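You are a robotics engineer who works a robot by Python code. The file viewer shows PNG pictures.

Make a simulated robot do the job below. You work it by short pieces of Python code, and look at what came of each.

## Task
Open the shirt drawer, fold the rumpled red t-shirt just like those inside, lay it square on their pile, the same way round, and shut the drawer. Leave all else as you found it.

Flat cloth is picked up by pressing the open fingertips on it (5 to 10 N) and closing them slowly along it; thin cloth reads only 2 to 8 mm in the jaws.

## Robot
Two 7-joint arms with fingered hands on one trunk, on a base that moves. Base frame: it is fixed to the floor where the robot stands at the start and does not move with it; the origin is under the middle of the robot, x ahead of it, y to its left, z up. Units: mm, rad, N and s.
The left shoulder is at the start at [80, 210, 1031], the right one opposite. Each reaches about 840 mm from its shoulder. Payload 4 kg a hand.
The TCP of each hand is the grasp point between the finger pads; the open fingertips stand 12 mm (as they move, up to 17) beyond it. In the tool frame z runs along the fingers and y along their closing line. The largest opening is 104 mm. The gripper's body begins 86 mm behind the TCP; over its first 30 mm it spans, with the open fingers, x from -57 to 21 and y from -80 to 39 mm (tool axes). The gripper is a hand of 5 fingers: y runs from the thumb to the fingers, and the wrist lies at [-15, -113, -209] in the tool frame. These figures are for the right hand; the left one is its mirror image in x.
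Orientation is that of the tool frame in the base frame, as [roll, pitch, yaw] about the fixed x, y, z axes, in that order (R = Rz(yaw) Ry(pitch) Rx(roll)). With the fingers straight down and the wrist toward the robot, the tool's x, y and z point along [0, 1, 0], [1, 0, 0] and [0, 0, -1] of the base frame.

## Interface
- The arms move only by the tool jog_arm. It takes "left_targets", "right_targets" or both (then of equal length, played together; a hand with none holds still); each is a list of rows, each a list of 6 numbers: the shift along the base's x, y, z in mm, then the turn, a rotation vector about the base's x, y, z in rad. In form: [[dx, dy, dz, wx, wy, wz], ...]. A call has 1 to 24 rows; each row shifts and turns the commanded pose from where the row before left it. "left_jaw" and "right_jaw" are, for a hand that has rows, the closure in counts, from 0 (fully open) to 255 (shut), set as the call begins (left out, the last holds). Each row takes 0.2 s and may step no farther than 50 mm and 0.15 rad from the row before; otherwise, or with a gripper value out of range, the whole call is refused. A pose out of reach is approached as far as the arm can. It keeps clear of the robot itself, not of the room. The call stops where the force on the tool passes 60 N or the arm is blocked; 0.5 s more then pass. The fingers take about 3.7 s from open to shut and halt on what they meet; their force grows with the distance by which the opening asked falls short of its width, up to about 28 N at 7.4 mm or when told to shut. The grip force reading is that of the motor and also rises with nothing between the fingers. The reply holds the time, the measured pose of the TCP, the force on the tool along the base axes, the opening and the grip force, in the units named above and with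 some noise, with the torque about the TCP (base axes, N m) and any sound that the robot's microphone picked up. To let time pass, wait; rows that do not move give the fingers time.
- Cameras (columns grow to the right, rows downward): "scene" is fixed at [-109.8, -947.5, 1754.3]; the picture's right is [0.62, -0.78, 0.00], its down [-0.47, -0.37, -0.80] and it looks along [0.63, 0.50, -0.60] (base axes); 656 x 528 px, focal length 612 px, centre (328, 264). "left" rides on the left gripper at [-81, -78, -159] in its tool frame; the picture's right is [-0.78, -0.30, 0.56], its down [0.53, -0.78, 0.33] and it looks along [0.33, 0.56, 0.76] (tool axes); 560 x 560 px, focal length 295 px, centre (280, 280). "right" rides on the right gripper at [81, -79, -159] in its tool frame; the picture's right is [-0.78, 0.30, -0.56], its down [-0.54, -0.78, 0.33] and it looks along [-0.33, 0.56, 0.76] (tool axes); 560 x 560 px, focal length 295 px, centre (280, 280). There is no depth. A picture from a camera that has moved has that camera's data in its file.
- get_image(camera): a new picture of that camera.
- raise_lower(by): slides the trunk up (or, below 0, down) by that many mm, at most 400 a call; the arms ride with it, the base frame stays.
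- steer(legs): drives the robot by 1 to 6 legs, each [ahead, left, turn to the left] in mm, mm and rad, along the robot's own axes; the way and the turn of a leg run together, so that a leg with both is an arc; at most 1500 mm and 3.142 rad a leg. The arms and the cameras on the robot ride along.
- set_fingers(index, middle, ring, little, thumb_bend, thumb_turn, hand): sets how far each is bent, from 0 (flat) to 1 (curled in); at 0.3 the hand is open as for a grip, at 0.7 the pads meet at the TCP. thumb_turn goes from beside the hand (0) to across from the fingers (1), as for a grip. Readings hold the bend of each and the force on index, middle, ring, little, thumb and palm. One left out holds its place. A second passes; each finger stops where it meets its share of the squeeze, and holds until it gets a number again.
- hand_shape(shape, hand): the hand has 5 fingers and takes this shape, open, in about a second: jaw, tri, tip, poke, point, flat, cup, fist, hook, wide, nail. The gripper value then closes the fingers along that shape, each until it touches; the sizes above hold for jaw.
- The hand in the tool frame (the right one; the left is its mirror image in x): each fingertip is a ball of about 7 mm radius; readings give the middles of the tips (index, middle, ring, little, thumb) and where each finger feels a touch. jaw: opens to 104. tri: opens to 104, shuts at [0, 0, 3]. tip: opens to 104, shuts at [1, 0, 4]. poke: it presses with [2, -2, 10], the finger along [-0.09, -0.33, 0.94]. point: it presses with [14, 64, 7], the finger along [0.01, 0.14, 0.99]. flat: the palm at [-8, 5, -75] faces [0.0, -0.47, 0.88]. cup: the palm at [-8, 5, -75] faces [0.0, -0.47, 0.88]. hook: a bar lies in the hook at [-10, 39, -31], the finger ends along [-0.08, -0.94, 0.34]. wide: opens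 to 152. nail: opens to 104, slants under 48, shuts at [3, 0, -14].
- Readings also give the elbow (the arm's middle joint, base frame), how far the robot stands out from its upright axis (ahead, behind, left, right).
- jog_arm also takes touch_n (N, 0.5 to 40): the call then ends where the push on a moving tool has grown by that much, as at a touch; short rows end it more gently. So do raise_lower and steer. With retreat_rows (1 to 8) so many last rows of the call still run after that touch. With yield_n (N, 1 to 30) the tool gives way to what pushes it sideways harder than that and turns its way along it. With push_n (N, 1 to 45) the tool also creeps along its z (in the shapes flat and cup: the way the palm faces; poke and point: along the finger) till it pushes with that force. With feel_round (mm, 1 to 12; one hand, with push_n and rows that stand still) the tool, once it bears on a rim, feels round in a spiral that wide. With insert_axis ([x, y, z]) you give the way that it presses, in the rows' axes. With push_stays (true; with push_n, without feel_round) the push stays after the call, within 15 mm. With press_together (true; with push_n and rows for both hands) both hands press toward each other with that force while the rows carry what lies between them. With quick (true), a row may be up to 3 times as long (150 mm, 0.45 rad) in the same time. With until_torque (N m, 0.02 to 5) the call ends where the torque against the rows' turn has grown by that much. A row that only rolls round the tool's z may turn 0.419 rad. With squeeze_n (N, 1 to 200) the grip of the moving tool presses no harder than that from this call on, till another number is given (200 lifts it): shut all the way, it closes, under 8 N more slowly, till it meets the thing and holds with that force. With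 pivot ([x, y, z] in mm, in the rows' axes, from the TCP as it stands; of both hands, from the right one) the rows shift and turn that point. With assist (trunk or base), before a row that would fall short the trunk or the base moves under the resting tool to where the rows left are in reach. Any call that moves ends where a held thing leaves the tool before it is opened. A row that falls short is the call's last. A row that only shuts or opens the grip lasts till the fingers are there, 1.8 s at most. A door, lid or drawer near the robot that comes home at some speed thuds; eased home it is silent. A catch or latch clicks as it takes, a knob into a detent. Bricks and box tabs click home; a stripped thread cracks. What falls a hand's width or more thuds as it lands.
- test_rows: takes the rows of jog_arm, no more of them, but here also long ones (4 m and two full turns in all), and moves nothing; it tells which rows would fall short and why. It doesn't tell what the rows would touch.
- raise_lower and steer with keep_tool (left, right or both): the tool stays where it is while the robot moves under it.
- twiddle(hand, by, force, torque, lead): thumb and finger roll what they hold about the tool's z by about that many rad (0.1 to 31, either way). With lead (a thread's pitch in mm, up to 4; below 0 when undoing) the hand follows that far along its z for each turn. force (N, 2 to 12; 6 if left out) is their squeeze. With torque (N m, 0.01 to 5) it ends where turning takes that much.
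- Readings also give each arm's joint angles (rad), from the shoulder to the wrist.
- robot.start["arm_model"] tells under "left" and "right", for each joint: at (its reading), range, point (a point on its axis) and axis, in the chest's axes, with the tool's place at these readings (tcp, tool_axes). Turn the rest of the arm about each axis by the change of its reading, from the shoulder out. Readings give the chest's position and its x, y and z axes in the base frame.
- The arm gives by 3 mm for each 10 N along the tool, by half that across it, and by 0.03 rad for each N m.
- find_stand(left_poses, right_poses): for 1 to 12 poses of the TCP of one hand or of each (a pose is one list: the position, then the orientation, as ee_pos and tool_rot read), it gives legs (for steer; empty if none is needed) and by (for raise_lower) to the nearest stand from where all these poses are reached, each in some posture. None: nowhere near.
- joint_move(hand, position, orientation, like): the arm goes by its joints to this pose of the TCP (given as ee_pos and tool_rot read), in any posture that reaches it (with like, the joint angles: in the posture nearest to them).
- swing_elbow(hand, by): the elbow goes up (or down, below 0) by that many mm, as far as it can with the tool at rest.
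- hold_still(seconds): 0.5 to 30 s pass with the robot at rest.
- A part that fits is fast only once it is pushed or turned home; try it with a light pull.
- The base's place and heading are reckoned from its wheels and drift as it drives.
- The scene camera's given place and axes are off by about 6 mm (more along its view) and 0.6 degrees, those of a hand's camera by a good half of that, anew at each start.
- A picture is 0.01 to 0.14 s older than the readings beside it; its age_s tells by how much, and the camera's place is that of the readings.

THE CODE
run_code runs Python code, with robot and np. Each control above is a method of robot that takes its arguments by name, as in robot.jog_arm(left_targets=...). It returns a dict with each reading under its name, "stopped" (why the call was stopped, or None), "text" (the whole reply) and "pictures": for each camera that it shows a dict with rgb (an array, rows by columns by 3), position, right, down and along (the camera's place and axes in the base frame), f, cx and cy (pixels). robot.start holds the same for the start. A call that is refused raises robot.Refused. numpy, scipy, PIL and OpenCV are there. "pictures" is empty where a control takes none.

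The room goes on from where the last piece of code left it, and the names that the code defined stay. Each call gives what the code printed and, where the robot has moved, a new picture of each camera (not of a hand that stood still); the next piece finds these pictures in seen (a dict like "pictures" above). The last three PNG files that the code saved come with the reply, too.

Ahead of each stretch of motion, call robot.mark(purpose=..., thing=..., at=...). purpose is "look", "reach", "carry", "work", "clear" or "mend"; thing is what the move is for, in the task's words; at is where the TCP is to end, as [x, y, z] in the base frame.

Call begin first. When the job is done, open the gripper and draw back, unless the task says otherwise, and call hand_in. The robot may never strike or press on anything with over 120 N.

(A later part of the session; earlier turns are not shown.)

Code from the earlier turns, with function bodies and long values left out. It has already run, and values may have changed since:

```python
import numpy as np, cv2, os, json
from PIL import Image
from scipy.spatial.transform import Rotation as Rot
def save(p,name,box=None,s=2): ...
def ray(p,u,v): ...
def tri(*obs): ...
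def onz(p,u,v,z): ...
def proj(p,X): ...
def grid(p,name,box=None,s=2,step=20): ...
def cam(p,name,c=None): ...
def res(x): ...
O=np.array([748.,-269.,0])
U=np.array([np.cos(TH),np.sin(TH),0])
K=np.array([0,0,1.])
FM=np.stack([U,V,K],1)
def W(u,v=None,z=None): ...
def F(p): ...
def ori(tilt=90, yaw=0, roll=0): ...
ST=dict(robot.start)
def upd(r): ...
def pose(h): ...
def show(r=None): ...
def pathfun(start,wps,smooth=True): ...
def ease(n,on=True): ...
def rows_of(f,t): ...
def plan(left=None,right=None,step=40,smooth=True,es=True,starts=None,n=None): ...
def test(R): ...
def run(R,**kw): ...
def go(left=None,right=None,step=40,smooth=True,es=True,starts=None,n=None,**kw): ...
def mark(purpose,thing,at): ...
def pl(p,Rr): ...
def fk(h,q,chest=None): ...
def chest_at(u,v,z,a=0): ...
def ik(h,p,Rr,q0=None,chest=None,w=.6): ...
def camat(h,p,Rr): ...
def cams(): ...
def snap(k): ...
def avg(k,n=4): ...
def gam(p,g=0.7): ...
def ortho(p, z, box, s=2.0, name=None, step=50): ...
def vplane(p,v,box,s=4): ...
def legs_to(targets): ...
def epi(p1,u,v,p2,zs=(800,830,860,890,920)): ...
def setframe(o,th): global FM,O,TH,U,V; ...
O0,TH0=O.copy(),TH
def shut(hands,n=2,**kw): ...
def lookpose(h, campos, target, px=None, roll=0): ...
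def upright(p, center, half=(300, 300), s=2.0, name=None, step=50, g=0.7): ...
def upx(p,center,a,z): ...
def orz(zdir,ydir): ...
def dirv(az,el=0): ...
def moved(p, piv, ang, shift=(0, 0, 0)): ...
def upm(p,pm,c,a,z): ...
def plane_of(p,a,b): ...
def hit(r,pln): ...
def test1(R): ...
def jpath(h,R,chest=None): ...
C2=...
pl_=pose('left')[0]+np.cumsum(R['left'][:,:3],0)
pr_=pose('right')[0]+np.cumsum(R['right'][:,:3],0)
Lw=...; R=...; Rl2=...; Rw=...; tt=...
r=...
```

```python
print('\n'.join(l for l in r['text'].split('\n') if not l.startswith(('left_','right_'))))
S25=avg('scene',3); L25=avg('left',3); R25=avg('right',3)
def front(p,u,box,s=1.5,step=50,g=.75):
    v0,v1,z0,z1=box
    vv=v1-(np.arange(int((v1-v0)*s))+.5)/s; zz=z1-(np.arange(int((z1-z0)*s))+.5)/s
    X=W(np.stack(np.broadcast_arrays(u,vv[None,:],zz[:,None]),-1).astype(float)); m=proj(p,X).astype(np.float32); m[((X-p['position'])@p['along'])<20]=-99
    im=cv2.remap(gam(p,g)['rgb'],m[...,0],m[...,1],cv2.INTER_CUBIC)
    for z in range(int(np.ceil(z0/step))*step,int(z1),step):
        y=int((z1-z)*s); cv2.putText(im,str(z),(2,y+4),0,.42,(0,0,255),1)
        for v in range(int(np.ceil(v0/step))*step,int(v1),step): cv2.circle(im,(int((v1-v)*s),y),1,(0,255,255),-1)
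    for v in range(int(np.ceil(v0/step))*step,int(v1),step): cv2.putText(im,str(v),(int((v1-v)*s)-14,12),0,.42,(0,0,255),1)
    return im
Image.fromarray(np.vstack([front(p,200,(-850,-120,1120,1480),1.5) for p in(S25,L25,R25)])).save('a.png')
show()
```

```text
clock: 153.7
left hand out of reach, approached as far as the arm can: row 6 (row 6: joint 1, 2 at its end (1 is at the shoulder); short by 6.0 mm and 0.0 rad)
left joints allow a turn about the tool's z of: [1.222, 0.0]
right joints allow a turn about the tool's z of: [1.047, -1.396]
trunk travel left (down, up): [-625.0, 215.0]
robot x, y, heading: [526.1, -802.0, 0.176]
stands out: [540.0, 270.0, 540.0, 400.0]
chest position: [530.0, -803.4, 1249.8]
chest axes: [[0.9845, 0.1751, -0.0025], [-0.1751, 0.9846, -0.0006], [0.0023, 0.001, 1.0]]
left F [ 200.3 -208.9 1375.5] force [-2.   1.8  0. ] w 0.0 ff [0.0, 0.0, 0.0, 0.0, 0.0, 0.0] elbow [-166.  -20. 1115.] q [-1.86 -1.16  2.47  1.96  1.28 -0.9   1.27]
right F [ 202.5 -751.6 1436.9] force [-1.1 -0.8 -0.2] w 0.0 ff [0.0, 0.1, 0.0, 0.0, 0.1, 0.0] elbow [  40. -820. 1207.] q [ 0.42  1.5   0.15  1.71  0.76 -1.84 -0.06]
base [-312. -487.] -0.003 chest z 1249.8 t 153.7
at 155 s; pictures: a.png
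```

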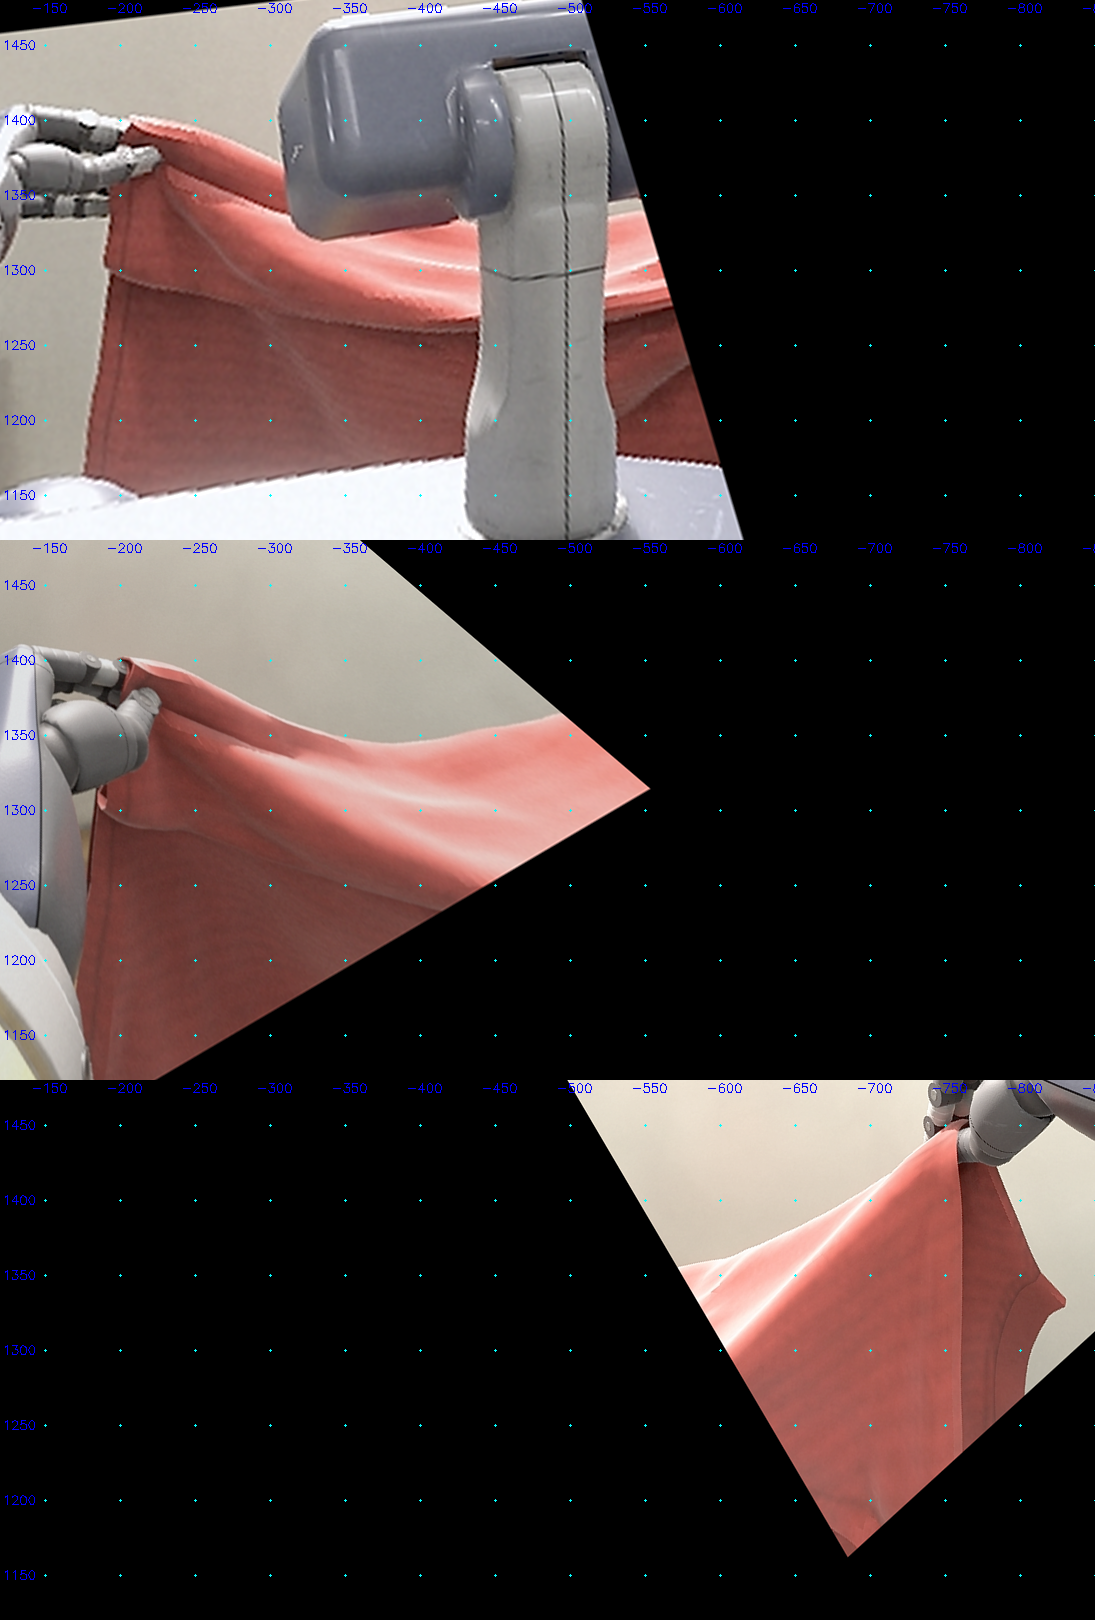

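```python
mark('carry','red t-shirt (to the table edge)',pose('right')[0]-U*215)
r=upd(robot.steer(legs=legs_to([(-527,-470,0)]))); show(r)
Lq=orz(dirv(-62,-25),dirv(28,0)); Rq=ori(70,15)
Lw=[(W(-50,-160,1230),orz(dirv(-56,-18),dirv(35,8))),(W(-50,-152,1000),Lq)]; Rw=[(W(-50,-745,1250),ori(58,16)),(W(-50,-744,1000),Rq)]
R=plan(left=Lw,right=Rw,step=34); print(test1(R)); print(jpath('left',R)[::2].round(2))
pl_=pose('left')[0]+np.cumsum(R['left'][:,:3],0); pr_=pose('right')[0]+np.cumsum(R['right'][:,:3],0); print(np.linalg.norm(pl_-pr_,axis=1).round())
```

```text
stopped: None
left F [ -12.  -190.4 1375.5] force [-3.6  2.9 -0.4] w 0.0 ff [0.0, 0.0, 0.0, 0.0, 0.1, 0.1] elbow [-378.   -2. 1116.] q [-1.86 -1.16  2.47  1.96  1.29 -0.9   1.27]
right F [  -7.8 -733.7 1436.9] force [-0.7 -0.4 -0.6] w 0.0 ff [0.0, 0.1, 0.0, 0.0, 0.0, 0.1] elbow [-170. -801. 1206.] q [ 0.42  1.49  0.15  1.71  0.76 -1.84 -0.06]
base [-521. -473.] 0.0 chest z 1249.8 t 157.5
every row is in reach
[[-1.85 -1.13  2.47  1.97  1.3  -0.92  1.25  0.  ]
 [-1.75 -1.02  2.43  2.01  1.37 -0.98  1.15  0.  ]
 [-1.65 -0.88  2.37  2.04  1.42 -1.06  1.03  0.  ]
 [-1.58 -0.75  2.29  2.02  1.41 -1.1   0.89  0.  ]
 [-1.52 -0.61  2.2   1.98  1.39 -1.12  0.72  0.  ]
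 [-1.46 -0.48  2.13  1.91  1.36 -1.15  0.54  0.  ]
 [-1.4  -0.36  2.07  1.82  1.33 -1.17  0.36  0.  ]
 [-1.38 -0.31  2.05  1.76  1.31 -1.18  0.27  0.  ]]
[550. 558. 567. 575. 582. 586. 587. 589. 590. 591. 592. 592. 592. 592. 592.]
at 158 s; pictures: scene, right, left
```

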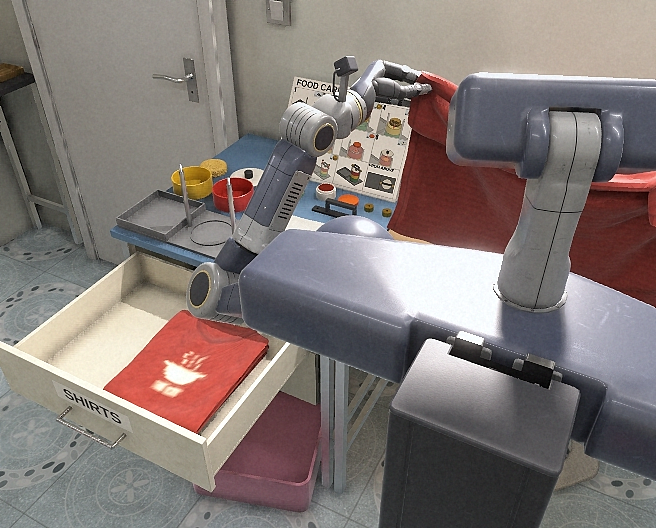

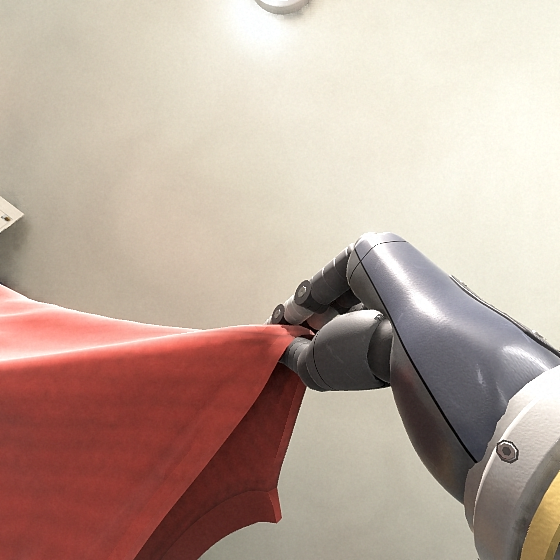

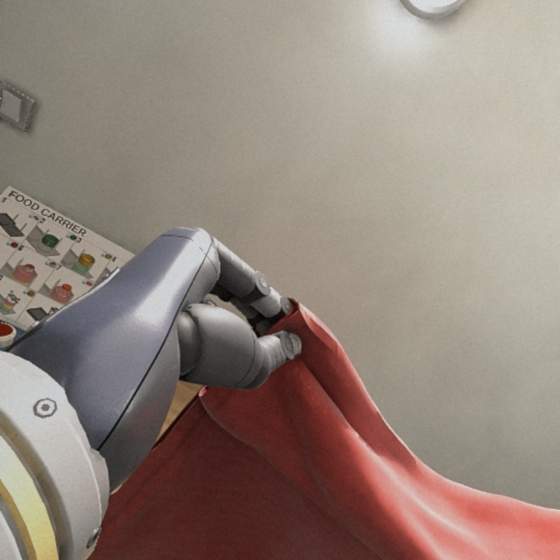

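```python
Lw=[(W(-60,-160,1230),orz(dirv(-56,-18),dirv(35,8))),(W(-55,-152,1000),Lq)]; Rw=[(W(-60,-742,1250),ori(58,16)),(W(-55,-744,1000),Rq)]
R=plan(left=Lw,right=Rw,step=32)
mark('carry','red t-shirt (lower before the table edge)',Rw[-1][0])
r=run(R); show(r); print(r['left_fingertips'],r['right_fingertips'])
L26=avg('left',3); R26=avg('right',3)
Image.fromarray(np.hstack([front(L26,-55,(-600,-80,450,1050),1.4),front(R26,-55,(-880,-400,450,1050),1.4)])).save('a.png')
```

```text
stopped: None
left F [ -54.6 -153.3  999.6] force [-1.9  0.9  0.4] w 0.0 ff [0.0, 0.0, 0.1, 0.0, 0.1, 0.0] elbow [-503. -158.  975.] q [-1.2  -0.43  1.79  1.78  1.41 -1.06  0.29]
right F [ -54.5 -745.  1000.1] force [-1.3 -0.6 -0.4] w 0.0 ff [0.1, 0.0, 0.0, 0.1, 0.0, 0.0] elbow [-425. -719.  952.] q [ 0.9   0.19 -0.43  2.09  0.67 -1.41 -0.52]
base [-521. -473.] 0.0 chest z 1249.8 t 162.1
[[-7.4, 4.8, 4.7], [9.0, 4.1, 3.9], [27.6, 0.3, 1.2], [42.1, 2.2, -12.3], [0.0, -7.4, 3.4]] [[7.6, 4.8, 4.8], [-11.9, 2.8, 5.1], [-26.8, 0.0, 1.0], [-42.6, 2.1, -11.7], [-1.4, -3.3, 2.3]]
at 162 s; pictures: scene, right, left, a.png
```

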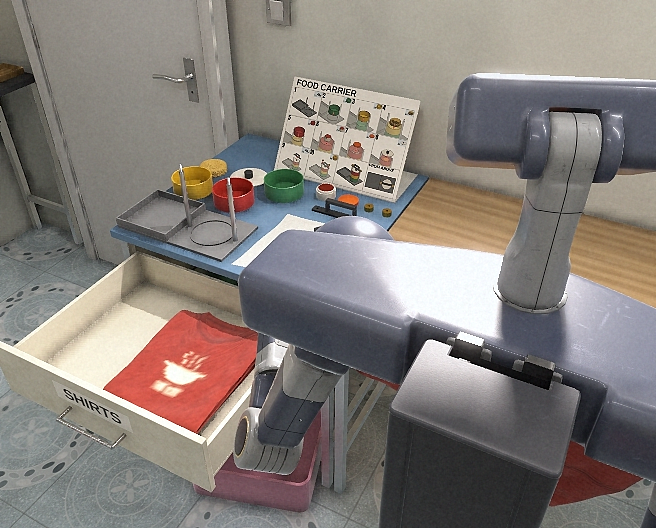

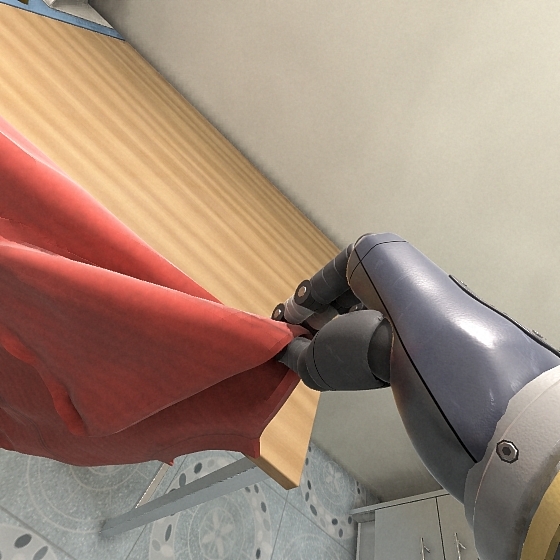

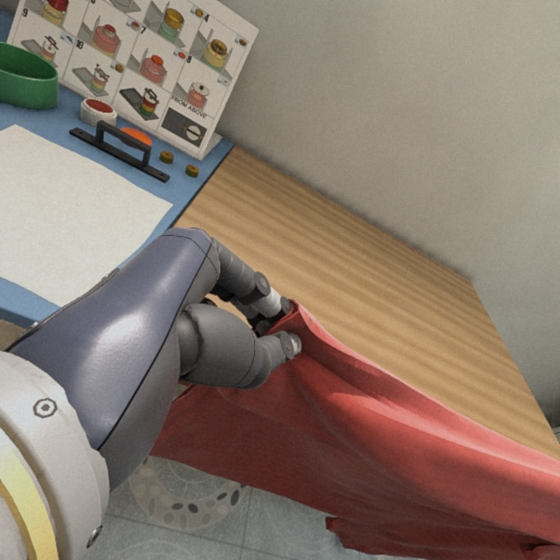

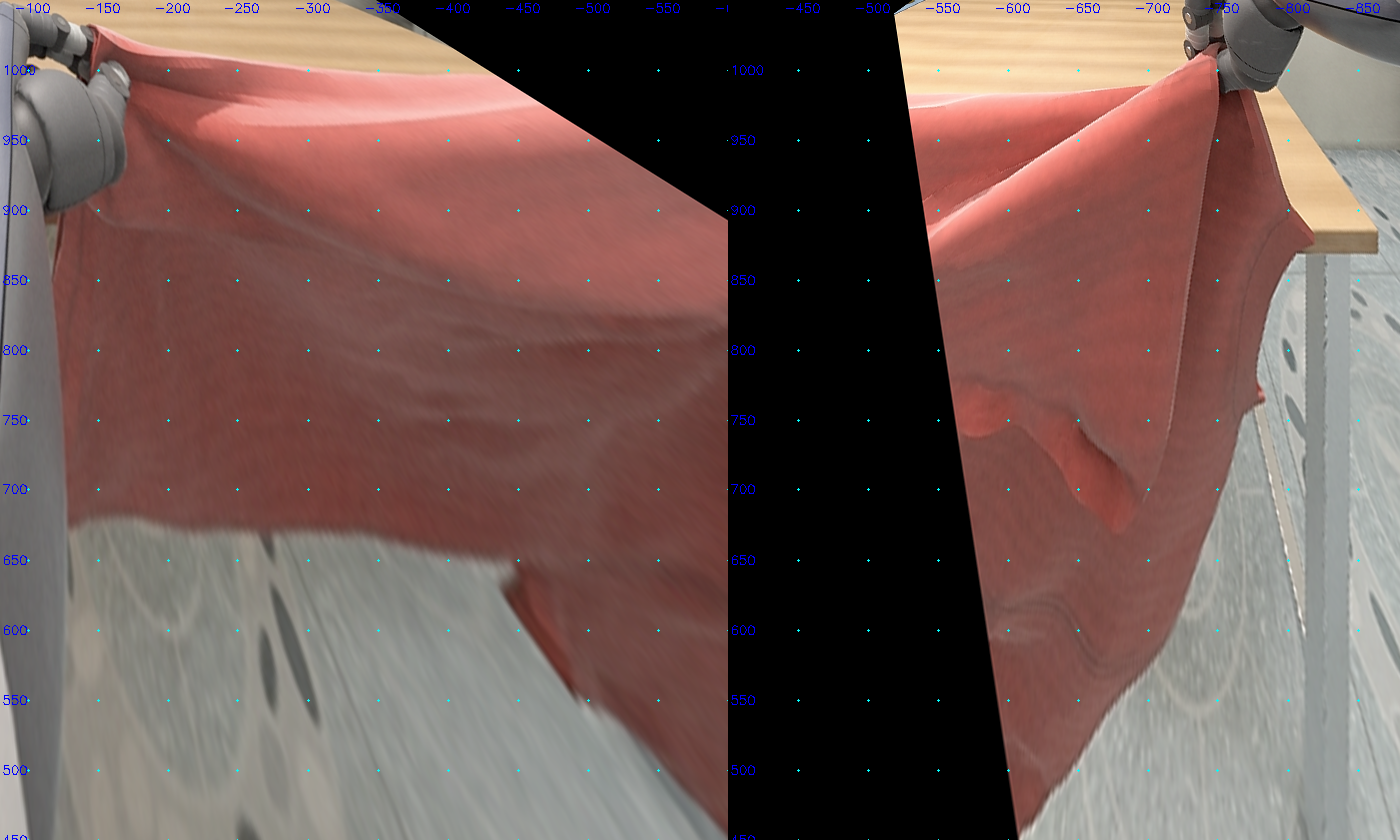

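```python
save(gam(L25,.55),'a.png',box=(150,260,380,470),s=5); save(gam(L26,.55),'b.png',box=(140,260,380,480),s=5); save(gam(S25,.6),'c.png',box=(430,20,540,140),s=9)
```

```text
at 162 s; pictures: a.png, b.png, c.png
```

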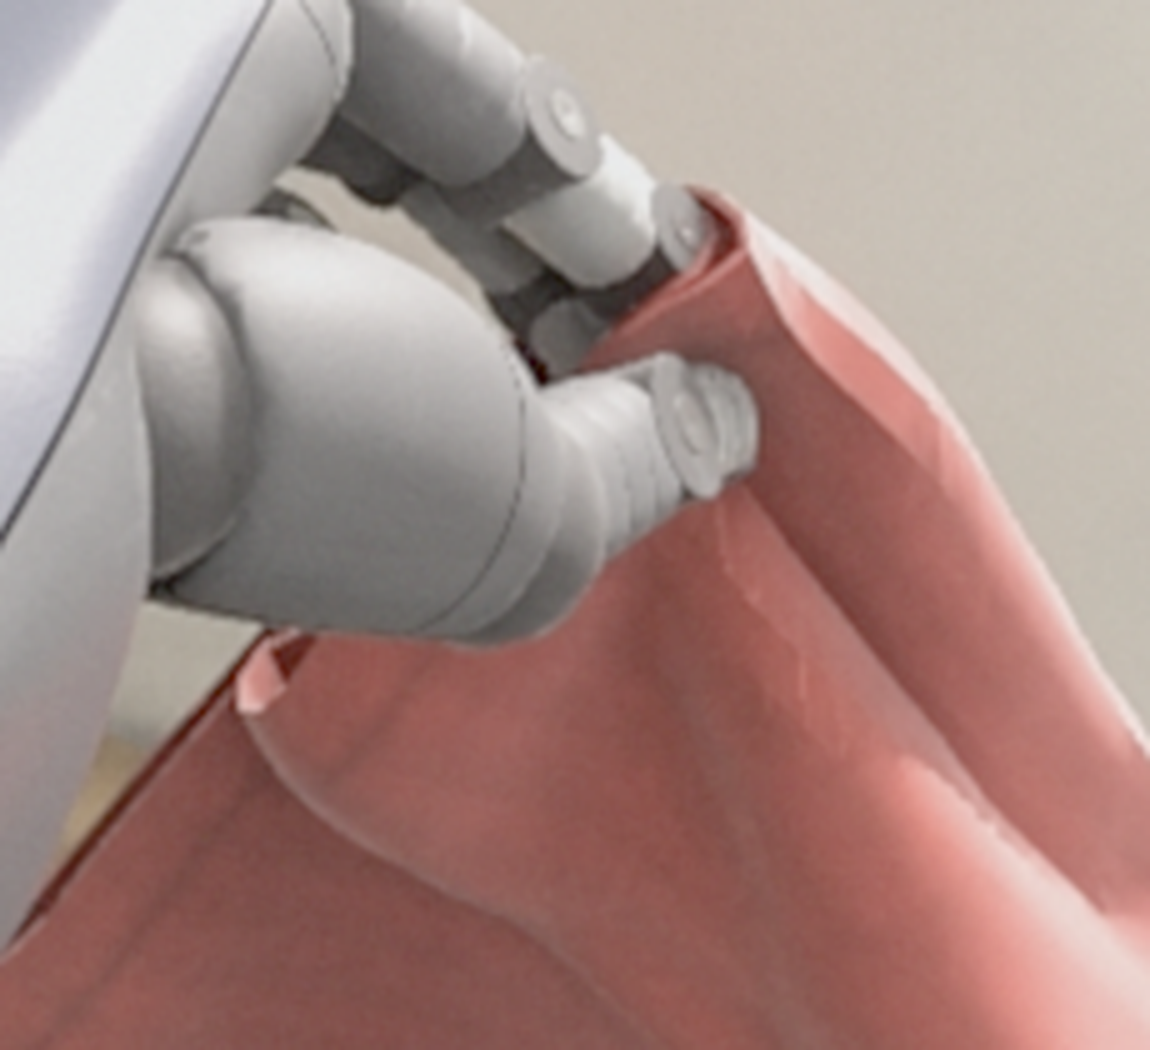

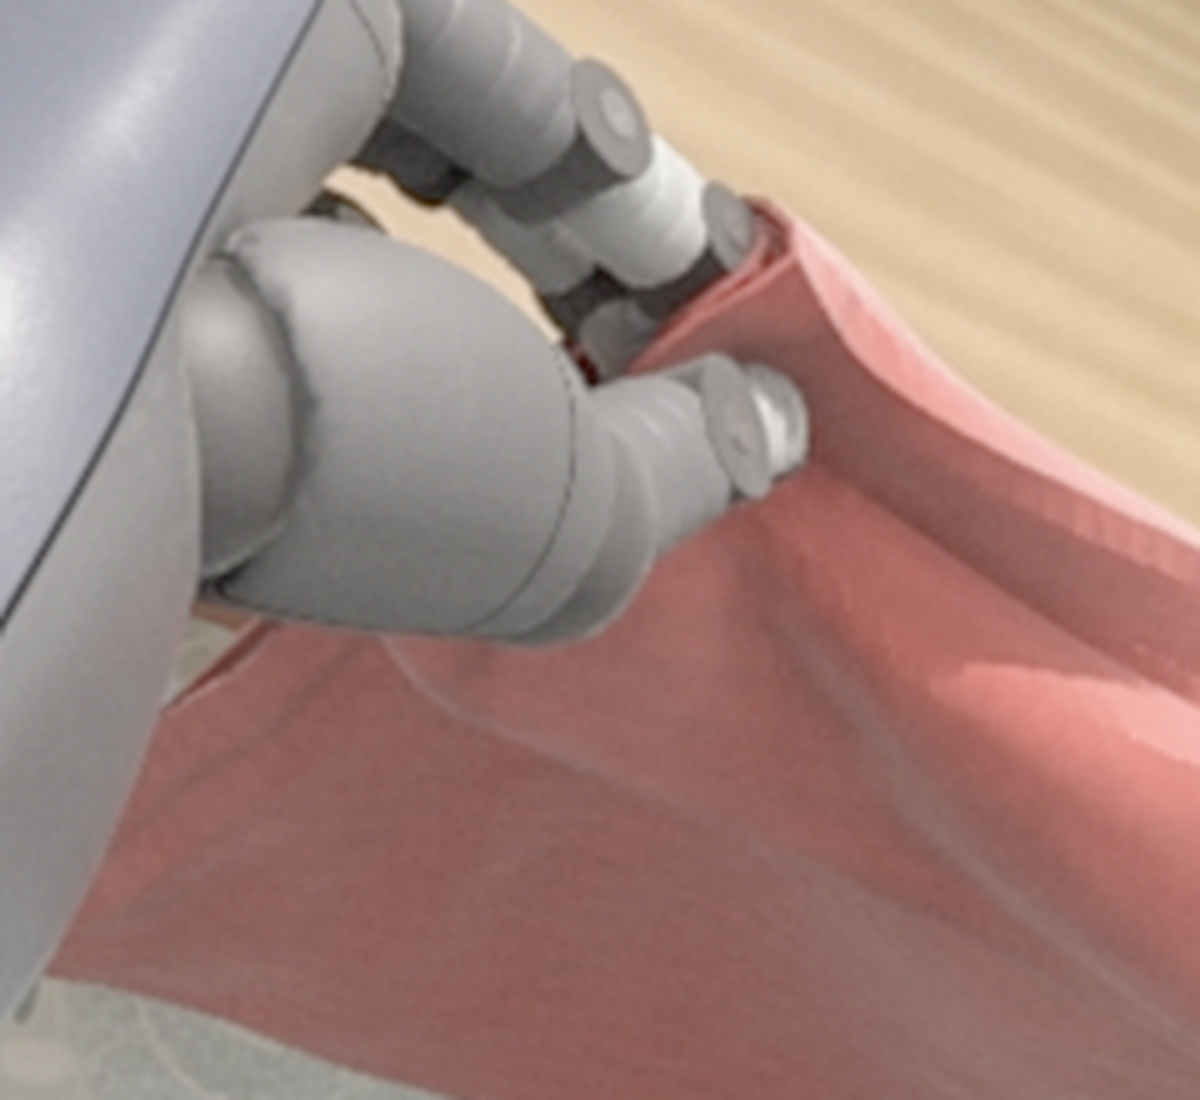

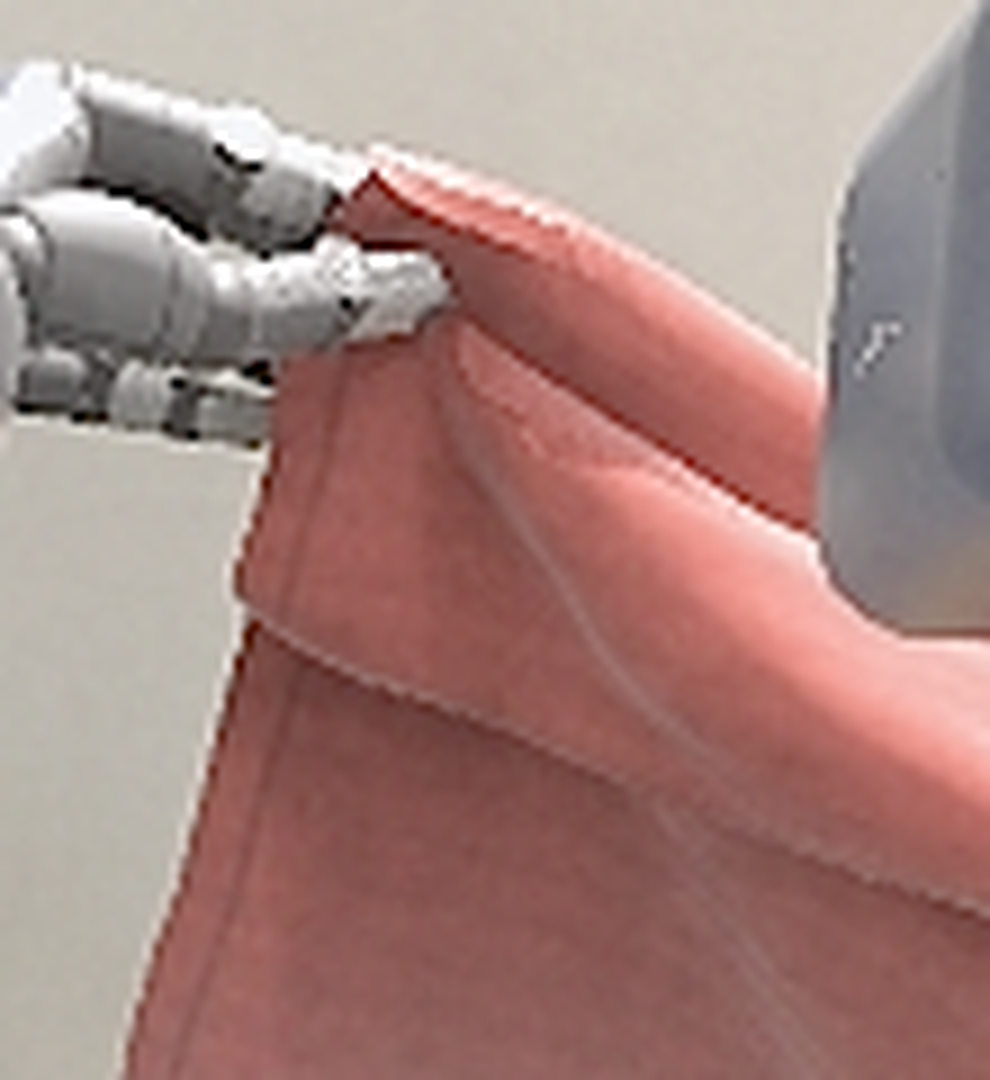

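```python
FM0=Rot.from_euler('z',TH0).as_matrix()
def scn(p):
    q=dict(p); T=FM@FM0.T
    q['position']=O+T@(p['position']-O0)
    for k in('right','down','along'): q[k]=T@p[k]
    return q
S26=scn(avg('scene',3))
save(gam(S26,.6),'a.png',box=(340,350,656,528),s=4)
pe=plane_of(L26,(155,456),(290,505))
for uv in((385,383),(398,386)): print(F(hit(ray(S26,*uv),pe)).round())
for uv in((553,505),(600,497),(640,482)):
    print(uv,[F(hit(ray(S26,*uv),(W(u,0,0),U))).round().tolist() for u in(-100,-55,0)])
print('table',F(onz(L26,234,146,798)).round(),F(onz(L26,471,277,798)).round(),F(onz(R26,299,484,798)).round(),F(onz(R26,127,41,798)).round(),F(onz(R26,258,457,798)).round())
```

```text
[ -55. -182.  667.]
[ -60. -216.  679.]
(553, 505) [[-100.0, -605.0, 536.0], [-55.0, -610.0, 474.0], [-0.0, -616.0, 398.0]]
(600, 497) [[-100.0, -681.0, 622.0], [-55.0, -689.0, 564.0], [-0.0, -700.0, 493.0]]
(640, 482) [[-100.0, -731.0, 711.0], [-55.0, -743.0, 657.0], [-0.0, -757.0, 592.0]]
table [684.  -7. 798.] [ 741. -959.  798.] [   1. -927.  798.] [707.  -3. 798.] [  -6. -861.  798.]
at 162 s; pictures: a.png
```

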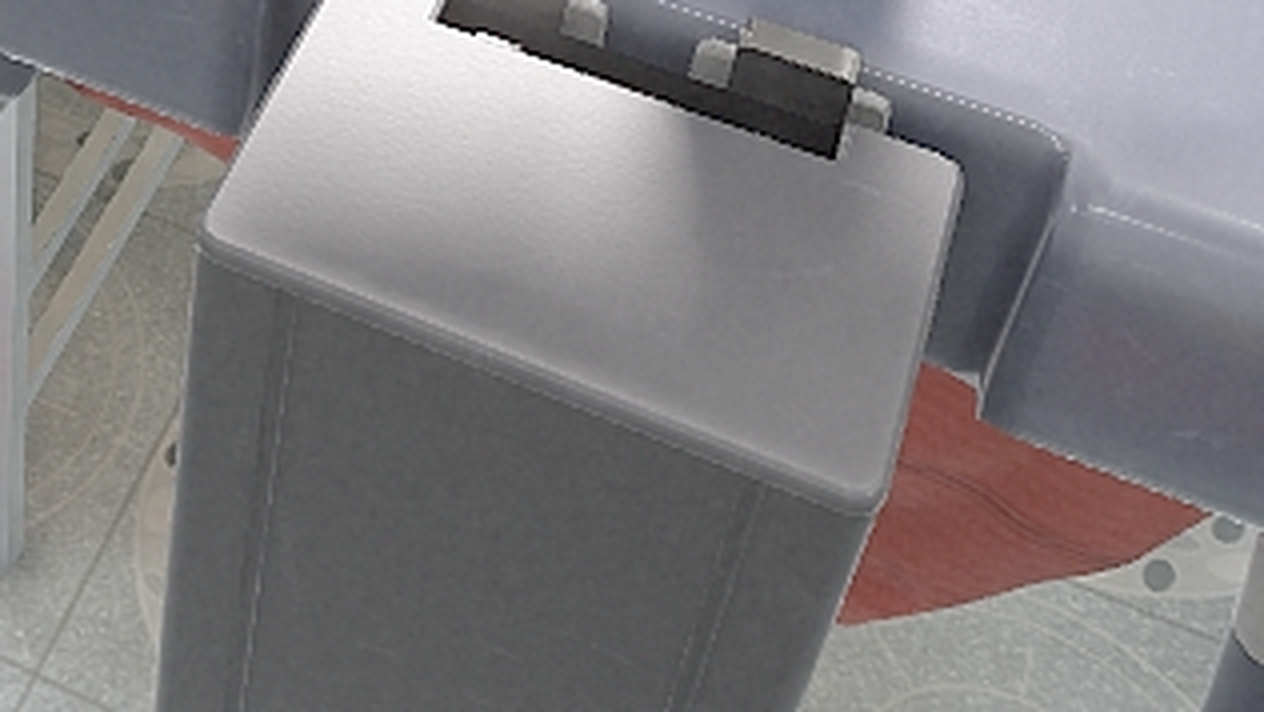

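```python
mark('carry','red t-shirt (draw onto the table)',pose('right')[0]+U*325)
r=upd(robot.steer(legs=legs_to([(-195,-473,0)]))); show(r)
L27=avg('left',3); R27=avg('right',3)
Image.fromarray(np.vstack([ortho(p,800,(-50,720,-950,0),.9,None,100) for p in(L27,R27)])).save('a.png')
```

```text
stopped: None
left F [ 274.4 -156.9 1001. ] force [-2.6  1.7 -0.1] w 0.0 ff [0.0, 0.0, 0.0, 0.1, 0.0, 0.1] elbow [-173. -159.  975.] q [-1.2  -0.42  1.79  1.78  1.41 -1.06  0.28]
right F [ 269.4 -748.5 1001.7] force [-0.7 -0.6 -0.7] w 0.0 ff [0.1, 0.0, 0.0, 0.0, 0.0, 0.1] elbow [ -99. -719.  952.] q [ 0.9   0.19 -0.42  2.09  0.67 -1.42 -0.52]
base [-194. -472.] -0.011 chest z 1249.9 t 164.6
at 165 s; pictures: scene, right, left, a.png
```

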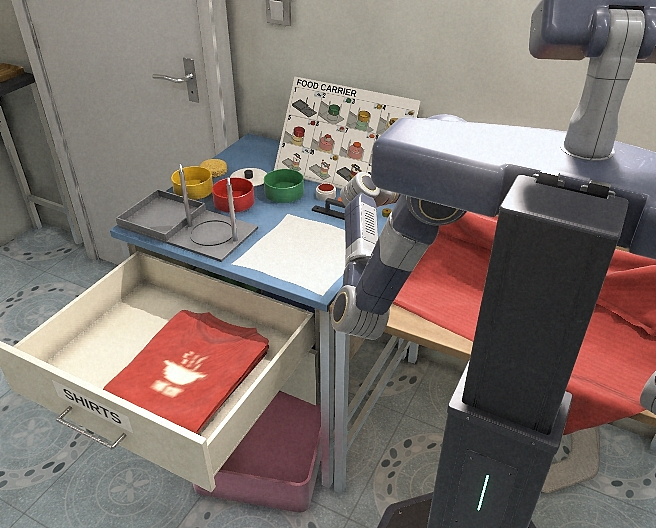

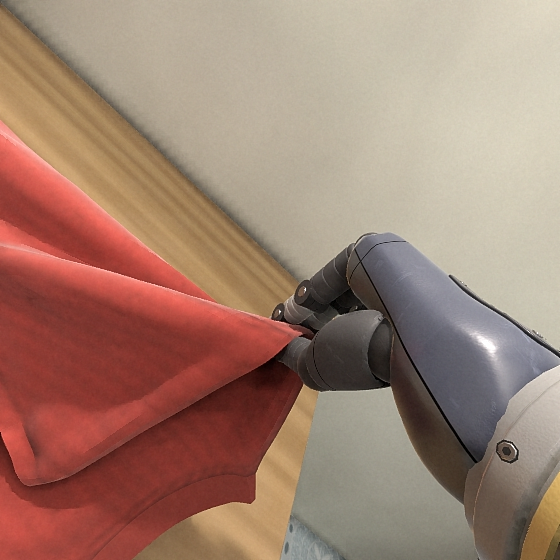

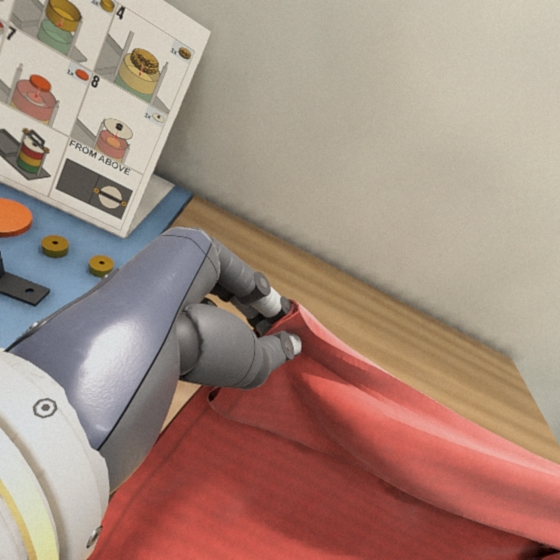

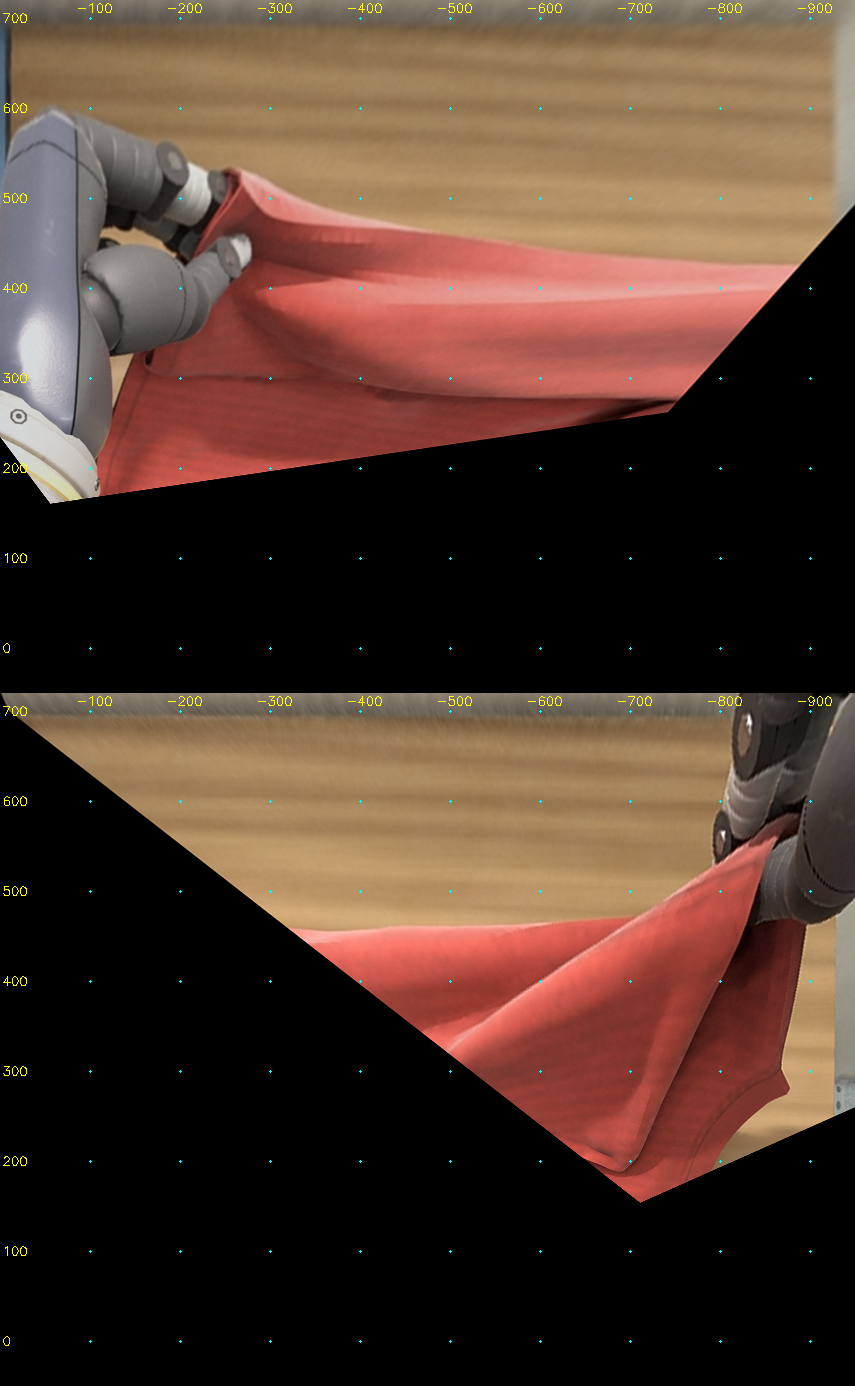

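```python
Le=orz(dirv(-72,-48),dirv(108,-42)); Re=ori(80,12)
Lw=[(W(385,-156,930),orz(dirv(-66,-36),dirv(60,-15))),(W(478,-154,832),Le)]
Rw=[(W(430,-743,930),ori(74,14)),(W(562,-738,822),Re)]
R=plan(left=Lw,right=Rw,step=24); print(test1(R)); print(jpath('left',R)[::3].round(2)); print(jpath('right',R)[-1].round(2))
pl_=pose('left')[0]+np.cumsum(R['left'][:,:3],0); pr_=pose('right')[0]+np.cumsum(R['right'][:,:3],0); print(np.linalg.norm(pl_-pr_,axis=1).round())
q,e,J=ik('left',*Lw[-1],q0=[.3,.8,0,1,1,-1,0]); print(q.round(2),e,F(J[3]).round(),F(J[5]).round())
```

```text
left hand would fall short: row 10, 11, 12, 13, 14, 15, 16, 17, 18, 19, 20, 21 (row 10: joint 1 at its end (1 is at the shoulder); short by 11.0 mm and 0.052 rad; the last pose is in reach with the trunk moved by -50.0 mm; with assist the robot looks for a pla
[[ -1.24  -0.44   1.8    1.77   1.38  -1.04   0.33   0.  ]
 [ -1.5   -0.57   1.85   1.68   1.18  -0.96   0.69   0.  ]
 [ -1.76  -0.71   1.91   1.54   1.03  -0.99   1.04   0.  ]
 [ -1.85  -1.06   1.57   1.43   1.17  -0.82   1.46  15.7 ]
 [ -1.85  -1.02   1.57   1.42   1.08  -0.89   1.65  61.13]
 [ -1.85  -0.99   1.57   1.4    1.04  -0.97   1.8  105.66]
 [ -1.85  -0.96   1.57   1.38   1.04  -1.04   1.93 147.46]
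 [ -1.85  -0.95   1.57   1.36   1.05  -1.09   2.02 174.22]]
[ 0.19  1.12 -0.33  0.07  0.94 -0.49 -0.83  0.  ]
[591. 591. 591. 590. 590. 590. 589. 589. 589. 588. 588. 588. 588. 588. 588. 588. 588. 588. 589. 589. 590. 590.]
[ 0.3   1.23 -0.42  0.05  0.51 -1.26  1.6 ] 10.088300416580054 [ 150. -178. 1133.] [ 435. -109. 1066.]
at 166 s; pictures: scene
```

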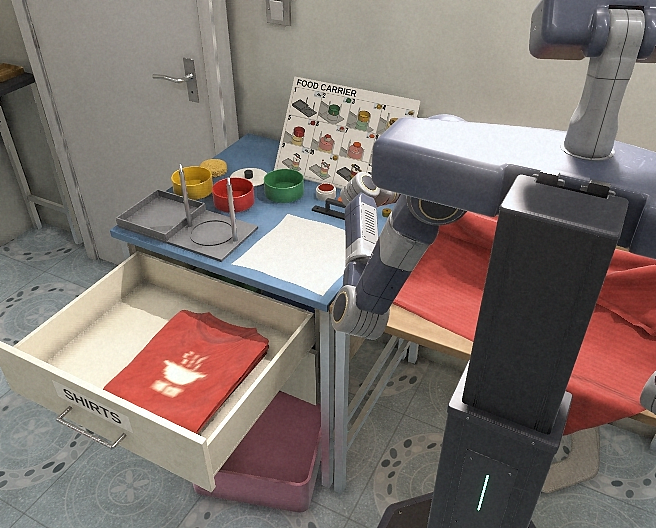

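```python
qa=np.array(ST['left_joint angles']); pL,RL=pose('left'); pR,RR=pose('right')
def dev(h,qa,qb,other):
    P=np.array([fk(h,qa+(qb-qa)*t)[0] for t in np.linspace(0,1,21)]); P+=pose(h)[0]-P[0]
    return F(P),np.linalg.norm(P-other,axis=1)
for tp,tr in(((274,-170,1000),RL),((300,-170,985),orz(dirv(-55,-30),dirv(45,-10))),((330,-165,960),orz(dirv(-55,-32),dirv(50,-15)))):
  for q0 in([1.5,.35,-.9,1.78,1.4,-1.06,.28],[1.0,.2,-.4,1.78,1.4,-1.06,.28],[.6,.2,0,1.78,1.4,-1.06,.28]):
    qb,e,J=ik('left',W(tp),tr,q0); P,d=dev('left',qa,qb,pR)
    print(tp,qb.round(2),round(e,1),F(J[3]).round(),'mid',P[10].round(),'maxd',d.max().round(),d.min().round(),'z',P[:,2].min().round(),P[:,2].max().round())
```

```text
(274, -170, 1000) [ 1.64  0.18 -0.9   1.81  1.22 -1.27  0.23] 0.0 [-131. -222.  953.] mid [ 265. -241.  968.] maxd 592.0 509.0 z 940.0 1016.0
(274, -170, 1000) [ 1.14  0.13 -0.33  1.81  1.15 -1.36  0.2 ] 0.0 [-110. -243.  950.] mid [ 249. -225.  948.] maxd 592.0 524.0 z 937.0 1001.0
(274, -170, 1000) [ 0.76  0.12  0.09  1.81  1.12 -1.4   0.18] 0.0 [ -99. -253.  950.] mid [ 244. -213.  945.] maxd 592.0 535.0 z 940.0 1001.0
(300, -170, 985) [ 1.51  0.2  -0.93  1.9   0.81 -1.2   0.73] 0.0 [-126. -215.  954.] mid [ 276. -251.  955.] maxd 592.0 499.0 z 932.0 1001.0
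(300, -170, 985) [ 1.04  0.14 -0.39  1.9   0.76 -1.27  0.66] 0.0 [-108. -240.  950.] mid [ 259. -234.  935.] maxd 592.0 516.0 z 928.0 1001.0
(300, -170, 985) [ 0.65  0.13  0.02  1.9   0.74 -1.31  0.62] 0.0 [ -98. -253.  950.] mid [ 255. -220.  932.] maxd 592.0 529.0 z 930.0 1001.0
(330, -165, 960) [ 1.37  0.32 -0.94  1.78  0.72 -1.15  0.94] 0.0 [-112. -180.  961.] mid [ 299. -267.  952.] maxd 592.0 484.0 z 928.0 1001.0
(330, -165, 960) [ 0.97  0.23 -0.44  1.78  0.65 -1.23  0.83] 0.0 [ -91. -218.  954.] mid [ 276. -246.  922.] maxd 592.0 506.0 z 916.0 1001.0
(330, -165, 960) [ 0.61  0.21 -0.02  1.78  0.61 -1.28  0.76] 0.0 [ -78. -240.  953.] mid [ 269. -230.  914.] maxd 592.0 522.0 z 913.0 1001.0
at 166 s; pictures: none, as the robot has not moved
```

```python
tp=W(280,-158,998); qb,e,J=ik('left',tp,RL,[.6,.2,0,1.78,1.4,-1.06,.28])
mark('mend','left arm posture (shirt held)',tp)
r=upd(robot.joint_move(hand='left',position=[float(a) for a in tp],orientation=[float(a) for a in RL.as_euler('xyz')],like=[float(a) for a in qb])); show(r); print(r['left_fingertips'])
for ch,bu in((1250,-194),(1150,-194),(1170,-150)):
    for h,pp,rr in(('left',(478,-154,832),Le),('right',(562,-738,822),Re),('right',(20,-620,800),ori(90,0)),('left',(130,-150,800),ori(90,0))):
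        q,e,J=ik(h,W(pp),rr,[0,.5,0,1.5,0,-1,0],chest_at(bu,-472,ch)); print(ch,bu,h,pp,q.round(2),round(e,1),F(J[3]).round())
```

```text
stopped: None
left F [ 279.6 -159.1  998.4] force [-1.8  1.9  0.3] w 0.0 ff [0.0, 0.0, 0.1, 0.0, 0.1, 0.0] elbow [ -90. -247.  950.] q [ 0.75  0.16  0.12  1.77  1.13 -1.42  0.16]
right F [ 271.5 -749.  1000.9] force [ 0.6  0.5 -0.9] w 0.0 ff [0.0, 0.0, 0.0, 0.1, 0.1, 0.0] elbow [ -98. -719.  952.] q [ 0.9   0.19 -0.42  2.09  0.67 -1.42 -0.52]
base [-193. -472.] -0.011 chest z 1249.8 t 170.2
[[-7.4, 4.8, 4.7], [9.0, 4.1, 3.9], [27.6, 0.3, 1.2], [42.1, 2.2, -12.3], [0.0, -7.4, 3.4]]
1250 -194 left (478, -154, 832) [ 0.27  1.23  0.08  0.05  0.01 -1.26  1.59] 11.7 [ 151. -191. 1131.]
1250 -194 right (562, -738, 822) [ 0.17  1.1   0.26  0.11  0.38 -0.52 -0.86] 0.0 [ 140. -721. 1097.]
1250 -194 right (20, -620, 800) [ 0.11 -1.   -0.23  2.16 -0.31 -0.54  0.16] 0.0 [-378. -657. 1104.]
1250 -194 left (130, -150, 800) [ 0.19 -0.37  0.41  1.95  0.52 -1.08 -0.66] 0.0 [-237. -293.  977.]
1150 -194 left (478, -154, 832) [ 0.25  1.3   0.15  0.25 -0.06 -1.54  1.59] 0.0 [ 160. -194. 1051.]
1150 -194 right (562, -738, 822) [ 0.16  1.03  0.08  0.58  0.33 -0.87 -0.56] 0.0 [ 128. -720.  979.]
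1150 -194 right (20, -620, 800) [-0.04 -1.06 -0.33  2.5  -0.48 -0.85  0.32] 0.0 [-387. -700. 1021.]
1150 -194 left (130, -150, 800) [ 0.3  -0.21  0.41  2.22  0.47 -1.49 -0.59] 0.0 [-191. -294.  861.]
1170 -150 left (478, -154, 832) [ 0.18  1.05  0.32  0.68 -0.19 -1.71  1.51] 0.0 [ 176. -222. 1005.]
1170 -150 right (562, -738, 822) [ 0.18  0.83  0.05  0.86  0.34 -0.95 -0.53] 0.0 [ 132. -719.  952.]
1170 -150 right (20, -620, 800) [-0.65 -1.13 -0.33  2.44 -0.89 -0.97  1.11] 0.0 [-291. -856. 1059.]
1170 -150 left (130, -150, 800) [ 0.28 -0.43  0.51  2.25  0.61 -1.35 -0.67] 0.0 [-204. -311.  905.]
at 170 s; pictures: scene, left
```

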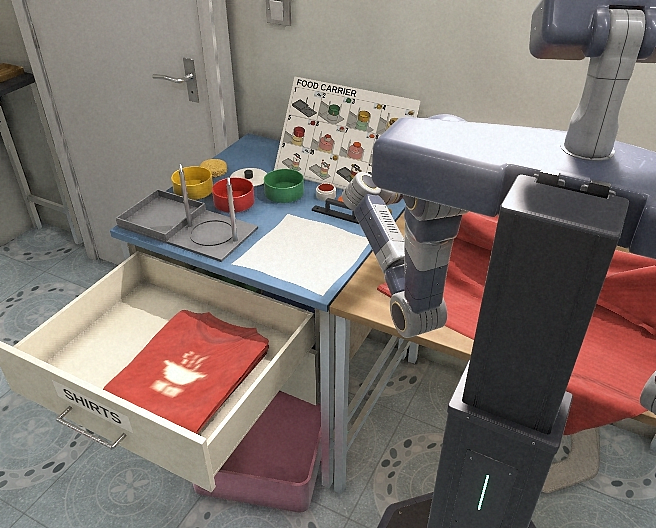

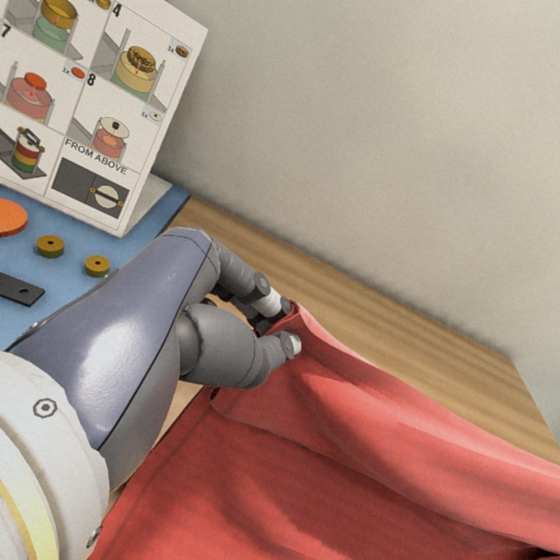

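```python
Le=orz(dirv(-58,-42),dirv(80,-32)); Re=ori(74,12)
def handpts(h,p,Rr,open_=30):
    sx=1 if h=='right' else -1
    P=np.array([[6*sx,open_/2+14,4],[-11*sx,open_/2+14,4],[-28*sx,open_/2+14,0],[-50*sx,open_/2+14,-15],[0,-open_/2-14,3],[-58*sx,45,-70],[22*sx,45,-70],[-58*sx,39,-110],[0,-80,-100],[83*sx,-79,-159],[-15*sx,-113,-209]])
    return F(p+Rr.apply(P))
print(handpts('left',W(480,-154,830),Le).round())
for h,pp,rr in(('left',(480,-154,830),Le),('right',(562,-738,822),Re)):
    q,e,J=ik(h,W(pp),rr,None,chest_at(-193,-472,1190)); print(h,q.round(2),round(e,1),F(J[3]).round())
mark('carry','red t-shirt (lay down)',pose('right')[0]-K*60)
r=upd(robot.raise_lower(by=-60)); show(r)
Lw=[(W(400,-156,905),orz(dirv(-60,-34),dirv(55,-16))),(W(480,-154,830),Le)]
Rw=[(W(445,-745,905),ori(72,14)),(W(562,-739,822),Re)]
R=plan(left=Lw,right=Rw,step=24); tt=test1(R); print(tt)
if 'every row' in tt:
    mark('carry','red t-shirt (lay down)',Rw[-1][0]); r=run(R); show(r)
```

```text
[[ 493. -134.  812.]
 [ 477. -135.  805.]
 [ 460. -135.  800.]
 [ 435. -128.  801.]
 [ 476. -178.  846.]
 [ 409.  -82.  825.]
 [ 481.  -73.  859.]
 [ 392.  -61.  855.]
 [ 425. -152.  946.]
 [ 477. -105. 1020.]
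 [ 362. -111. 1032.]]
left [ 0.36  0.82 -0.13  0.89  0.25 -1.29  1.4 ] 0.0 [  78. -186.  972.]
right [ 0.31  0.94 -0.37  0.58  0.74 -0.63 -0.56] 0.0 [ 103. -760.  998.]
stopped: None
left F [ 279.8 -158.9  938.5] force [-0.8  2.  -0.4] w 0.0 ff [0.0, 0.0, 0.0, 0.0, 0.1, 0.1] elbow [ -91. -246.  890.] q [ 0.78  0.16  0.1   1.77  1.13 -1.42  0.16]
right F [ 271.6 -748.9  941.5] force [-0.8 -0.6  1. ] w 0.0 ff [0.0, 0.0, 0.1, 0.0, 0.0, 0.0] elbow [ -98. -720.  892.] q [ 0.91  0.19 -0.43  2.09  0.67 -1.42 -0.51]
base [-193. -472.] -0.011 chest z 1189.8 t 171.7
every row is in reach
stopped: None
left F [ 480.1 -153.4  829.5] force [-2.   3.   1.5] w 0.0 ff [0.0, 0.0, 0.1, 0.1, 0.0, 0.0] elbow [  77. -192.  967.] q [ 0.36  0.8  -0.08  0.93  0.22 -1.31  1.38]
right F [ 561.7 -739.2  821.5] force [-1.4 -0.5  1.7] w 0.0 ff [0.1, 0.0, 0.0, 0.1, 0.0, 0.0] elbow [  98. -767.  995.] q [ 0.33  0.93 -0.43  0.61  0.76 -0.63 -0.52]
base [-193. -472.] -0.011 chest z 1189.8 t 175.5
at 176 s; pictures: scene, right, left
```

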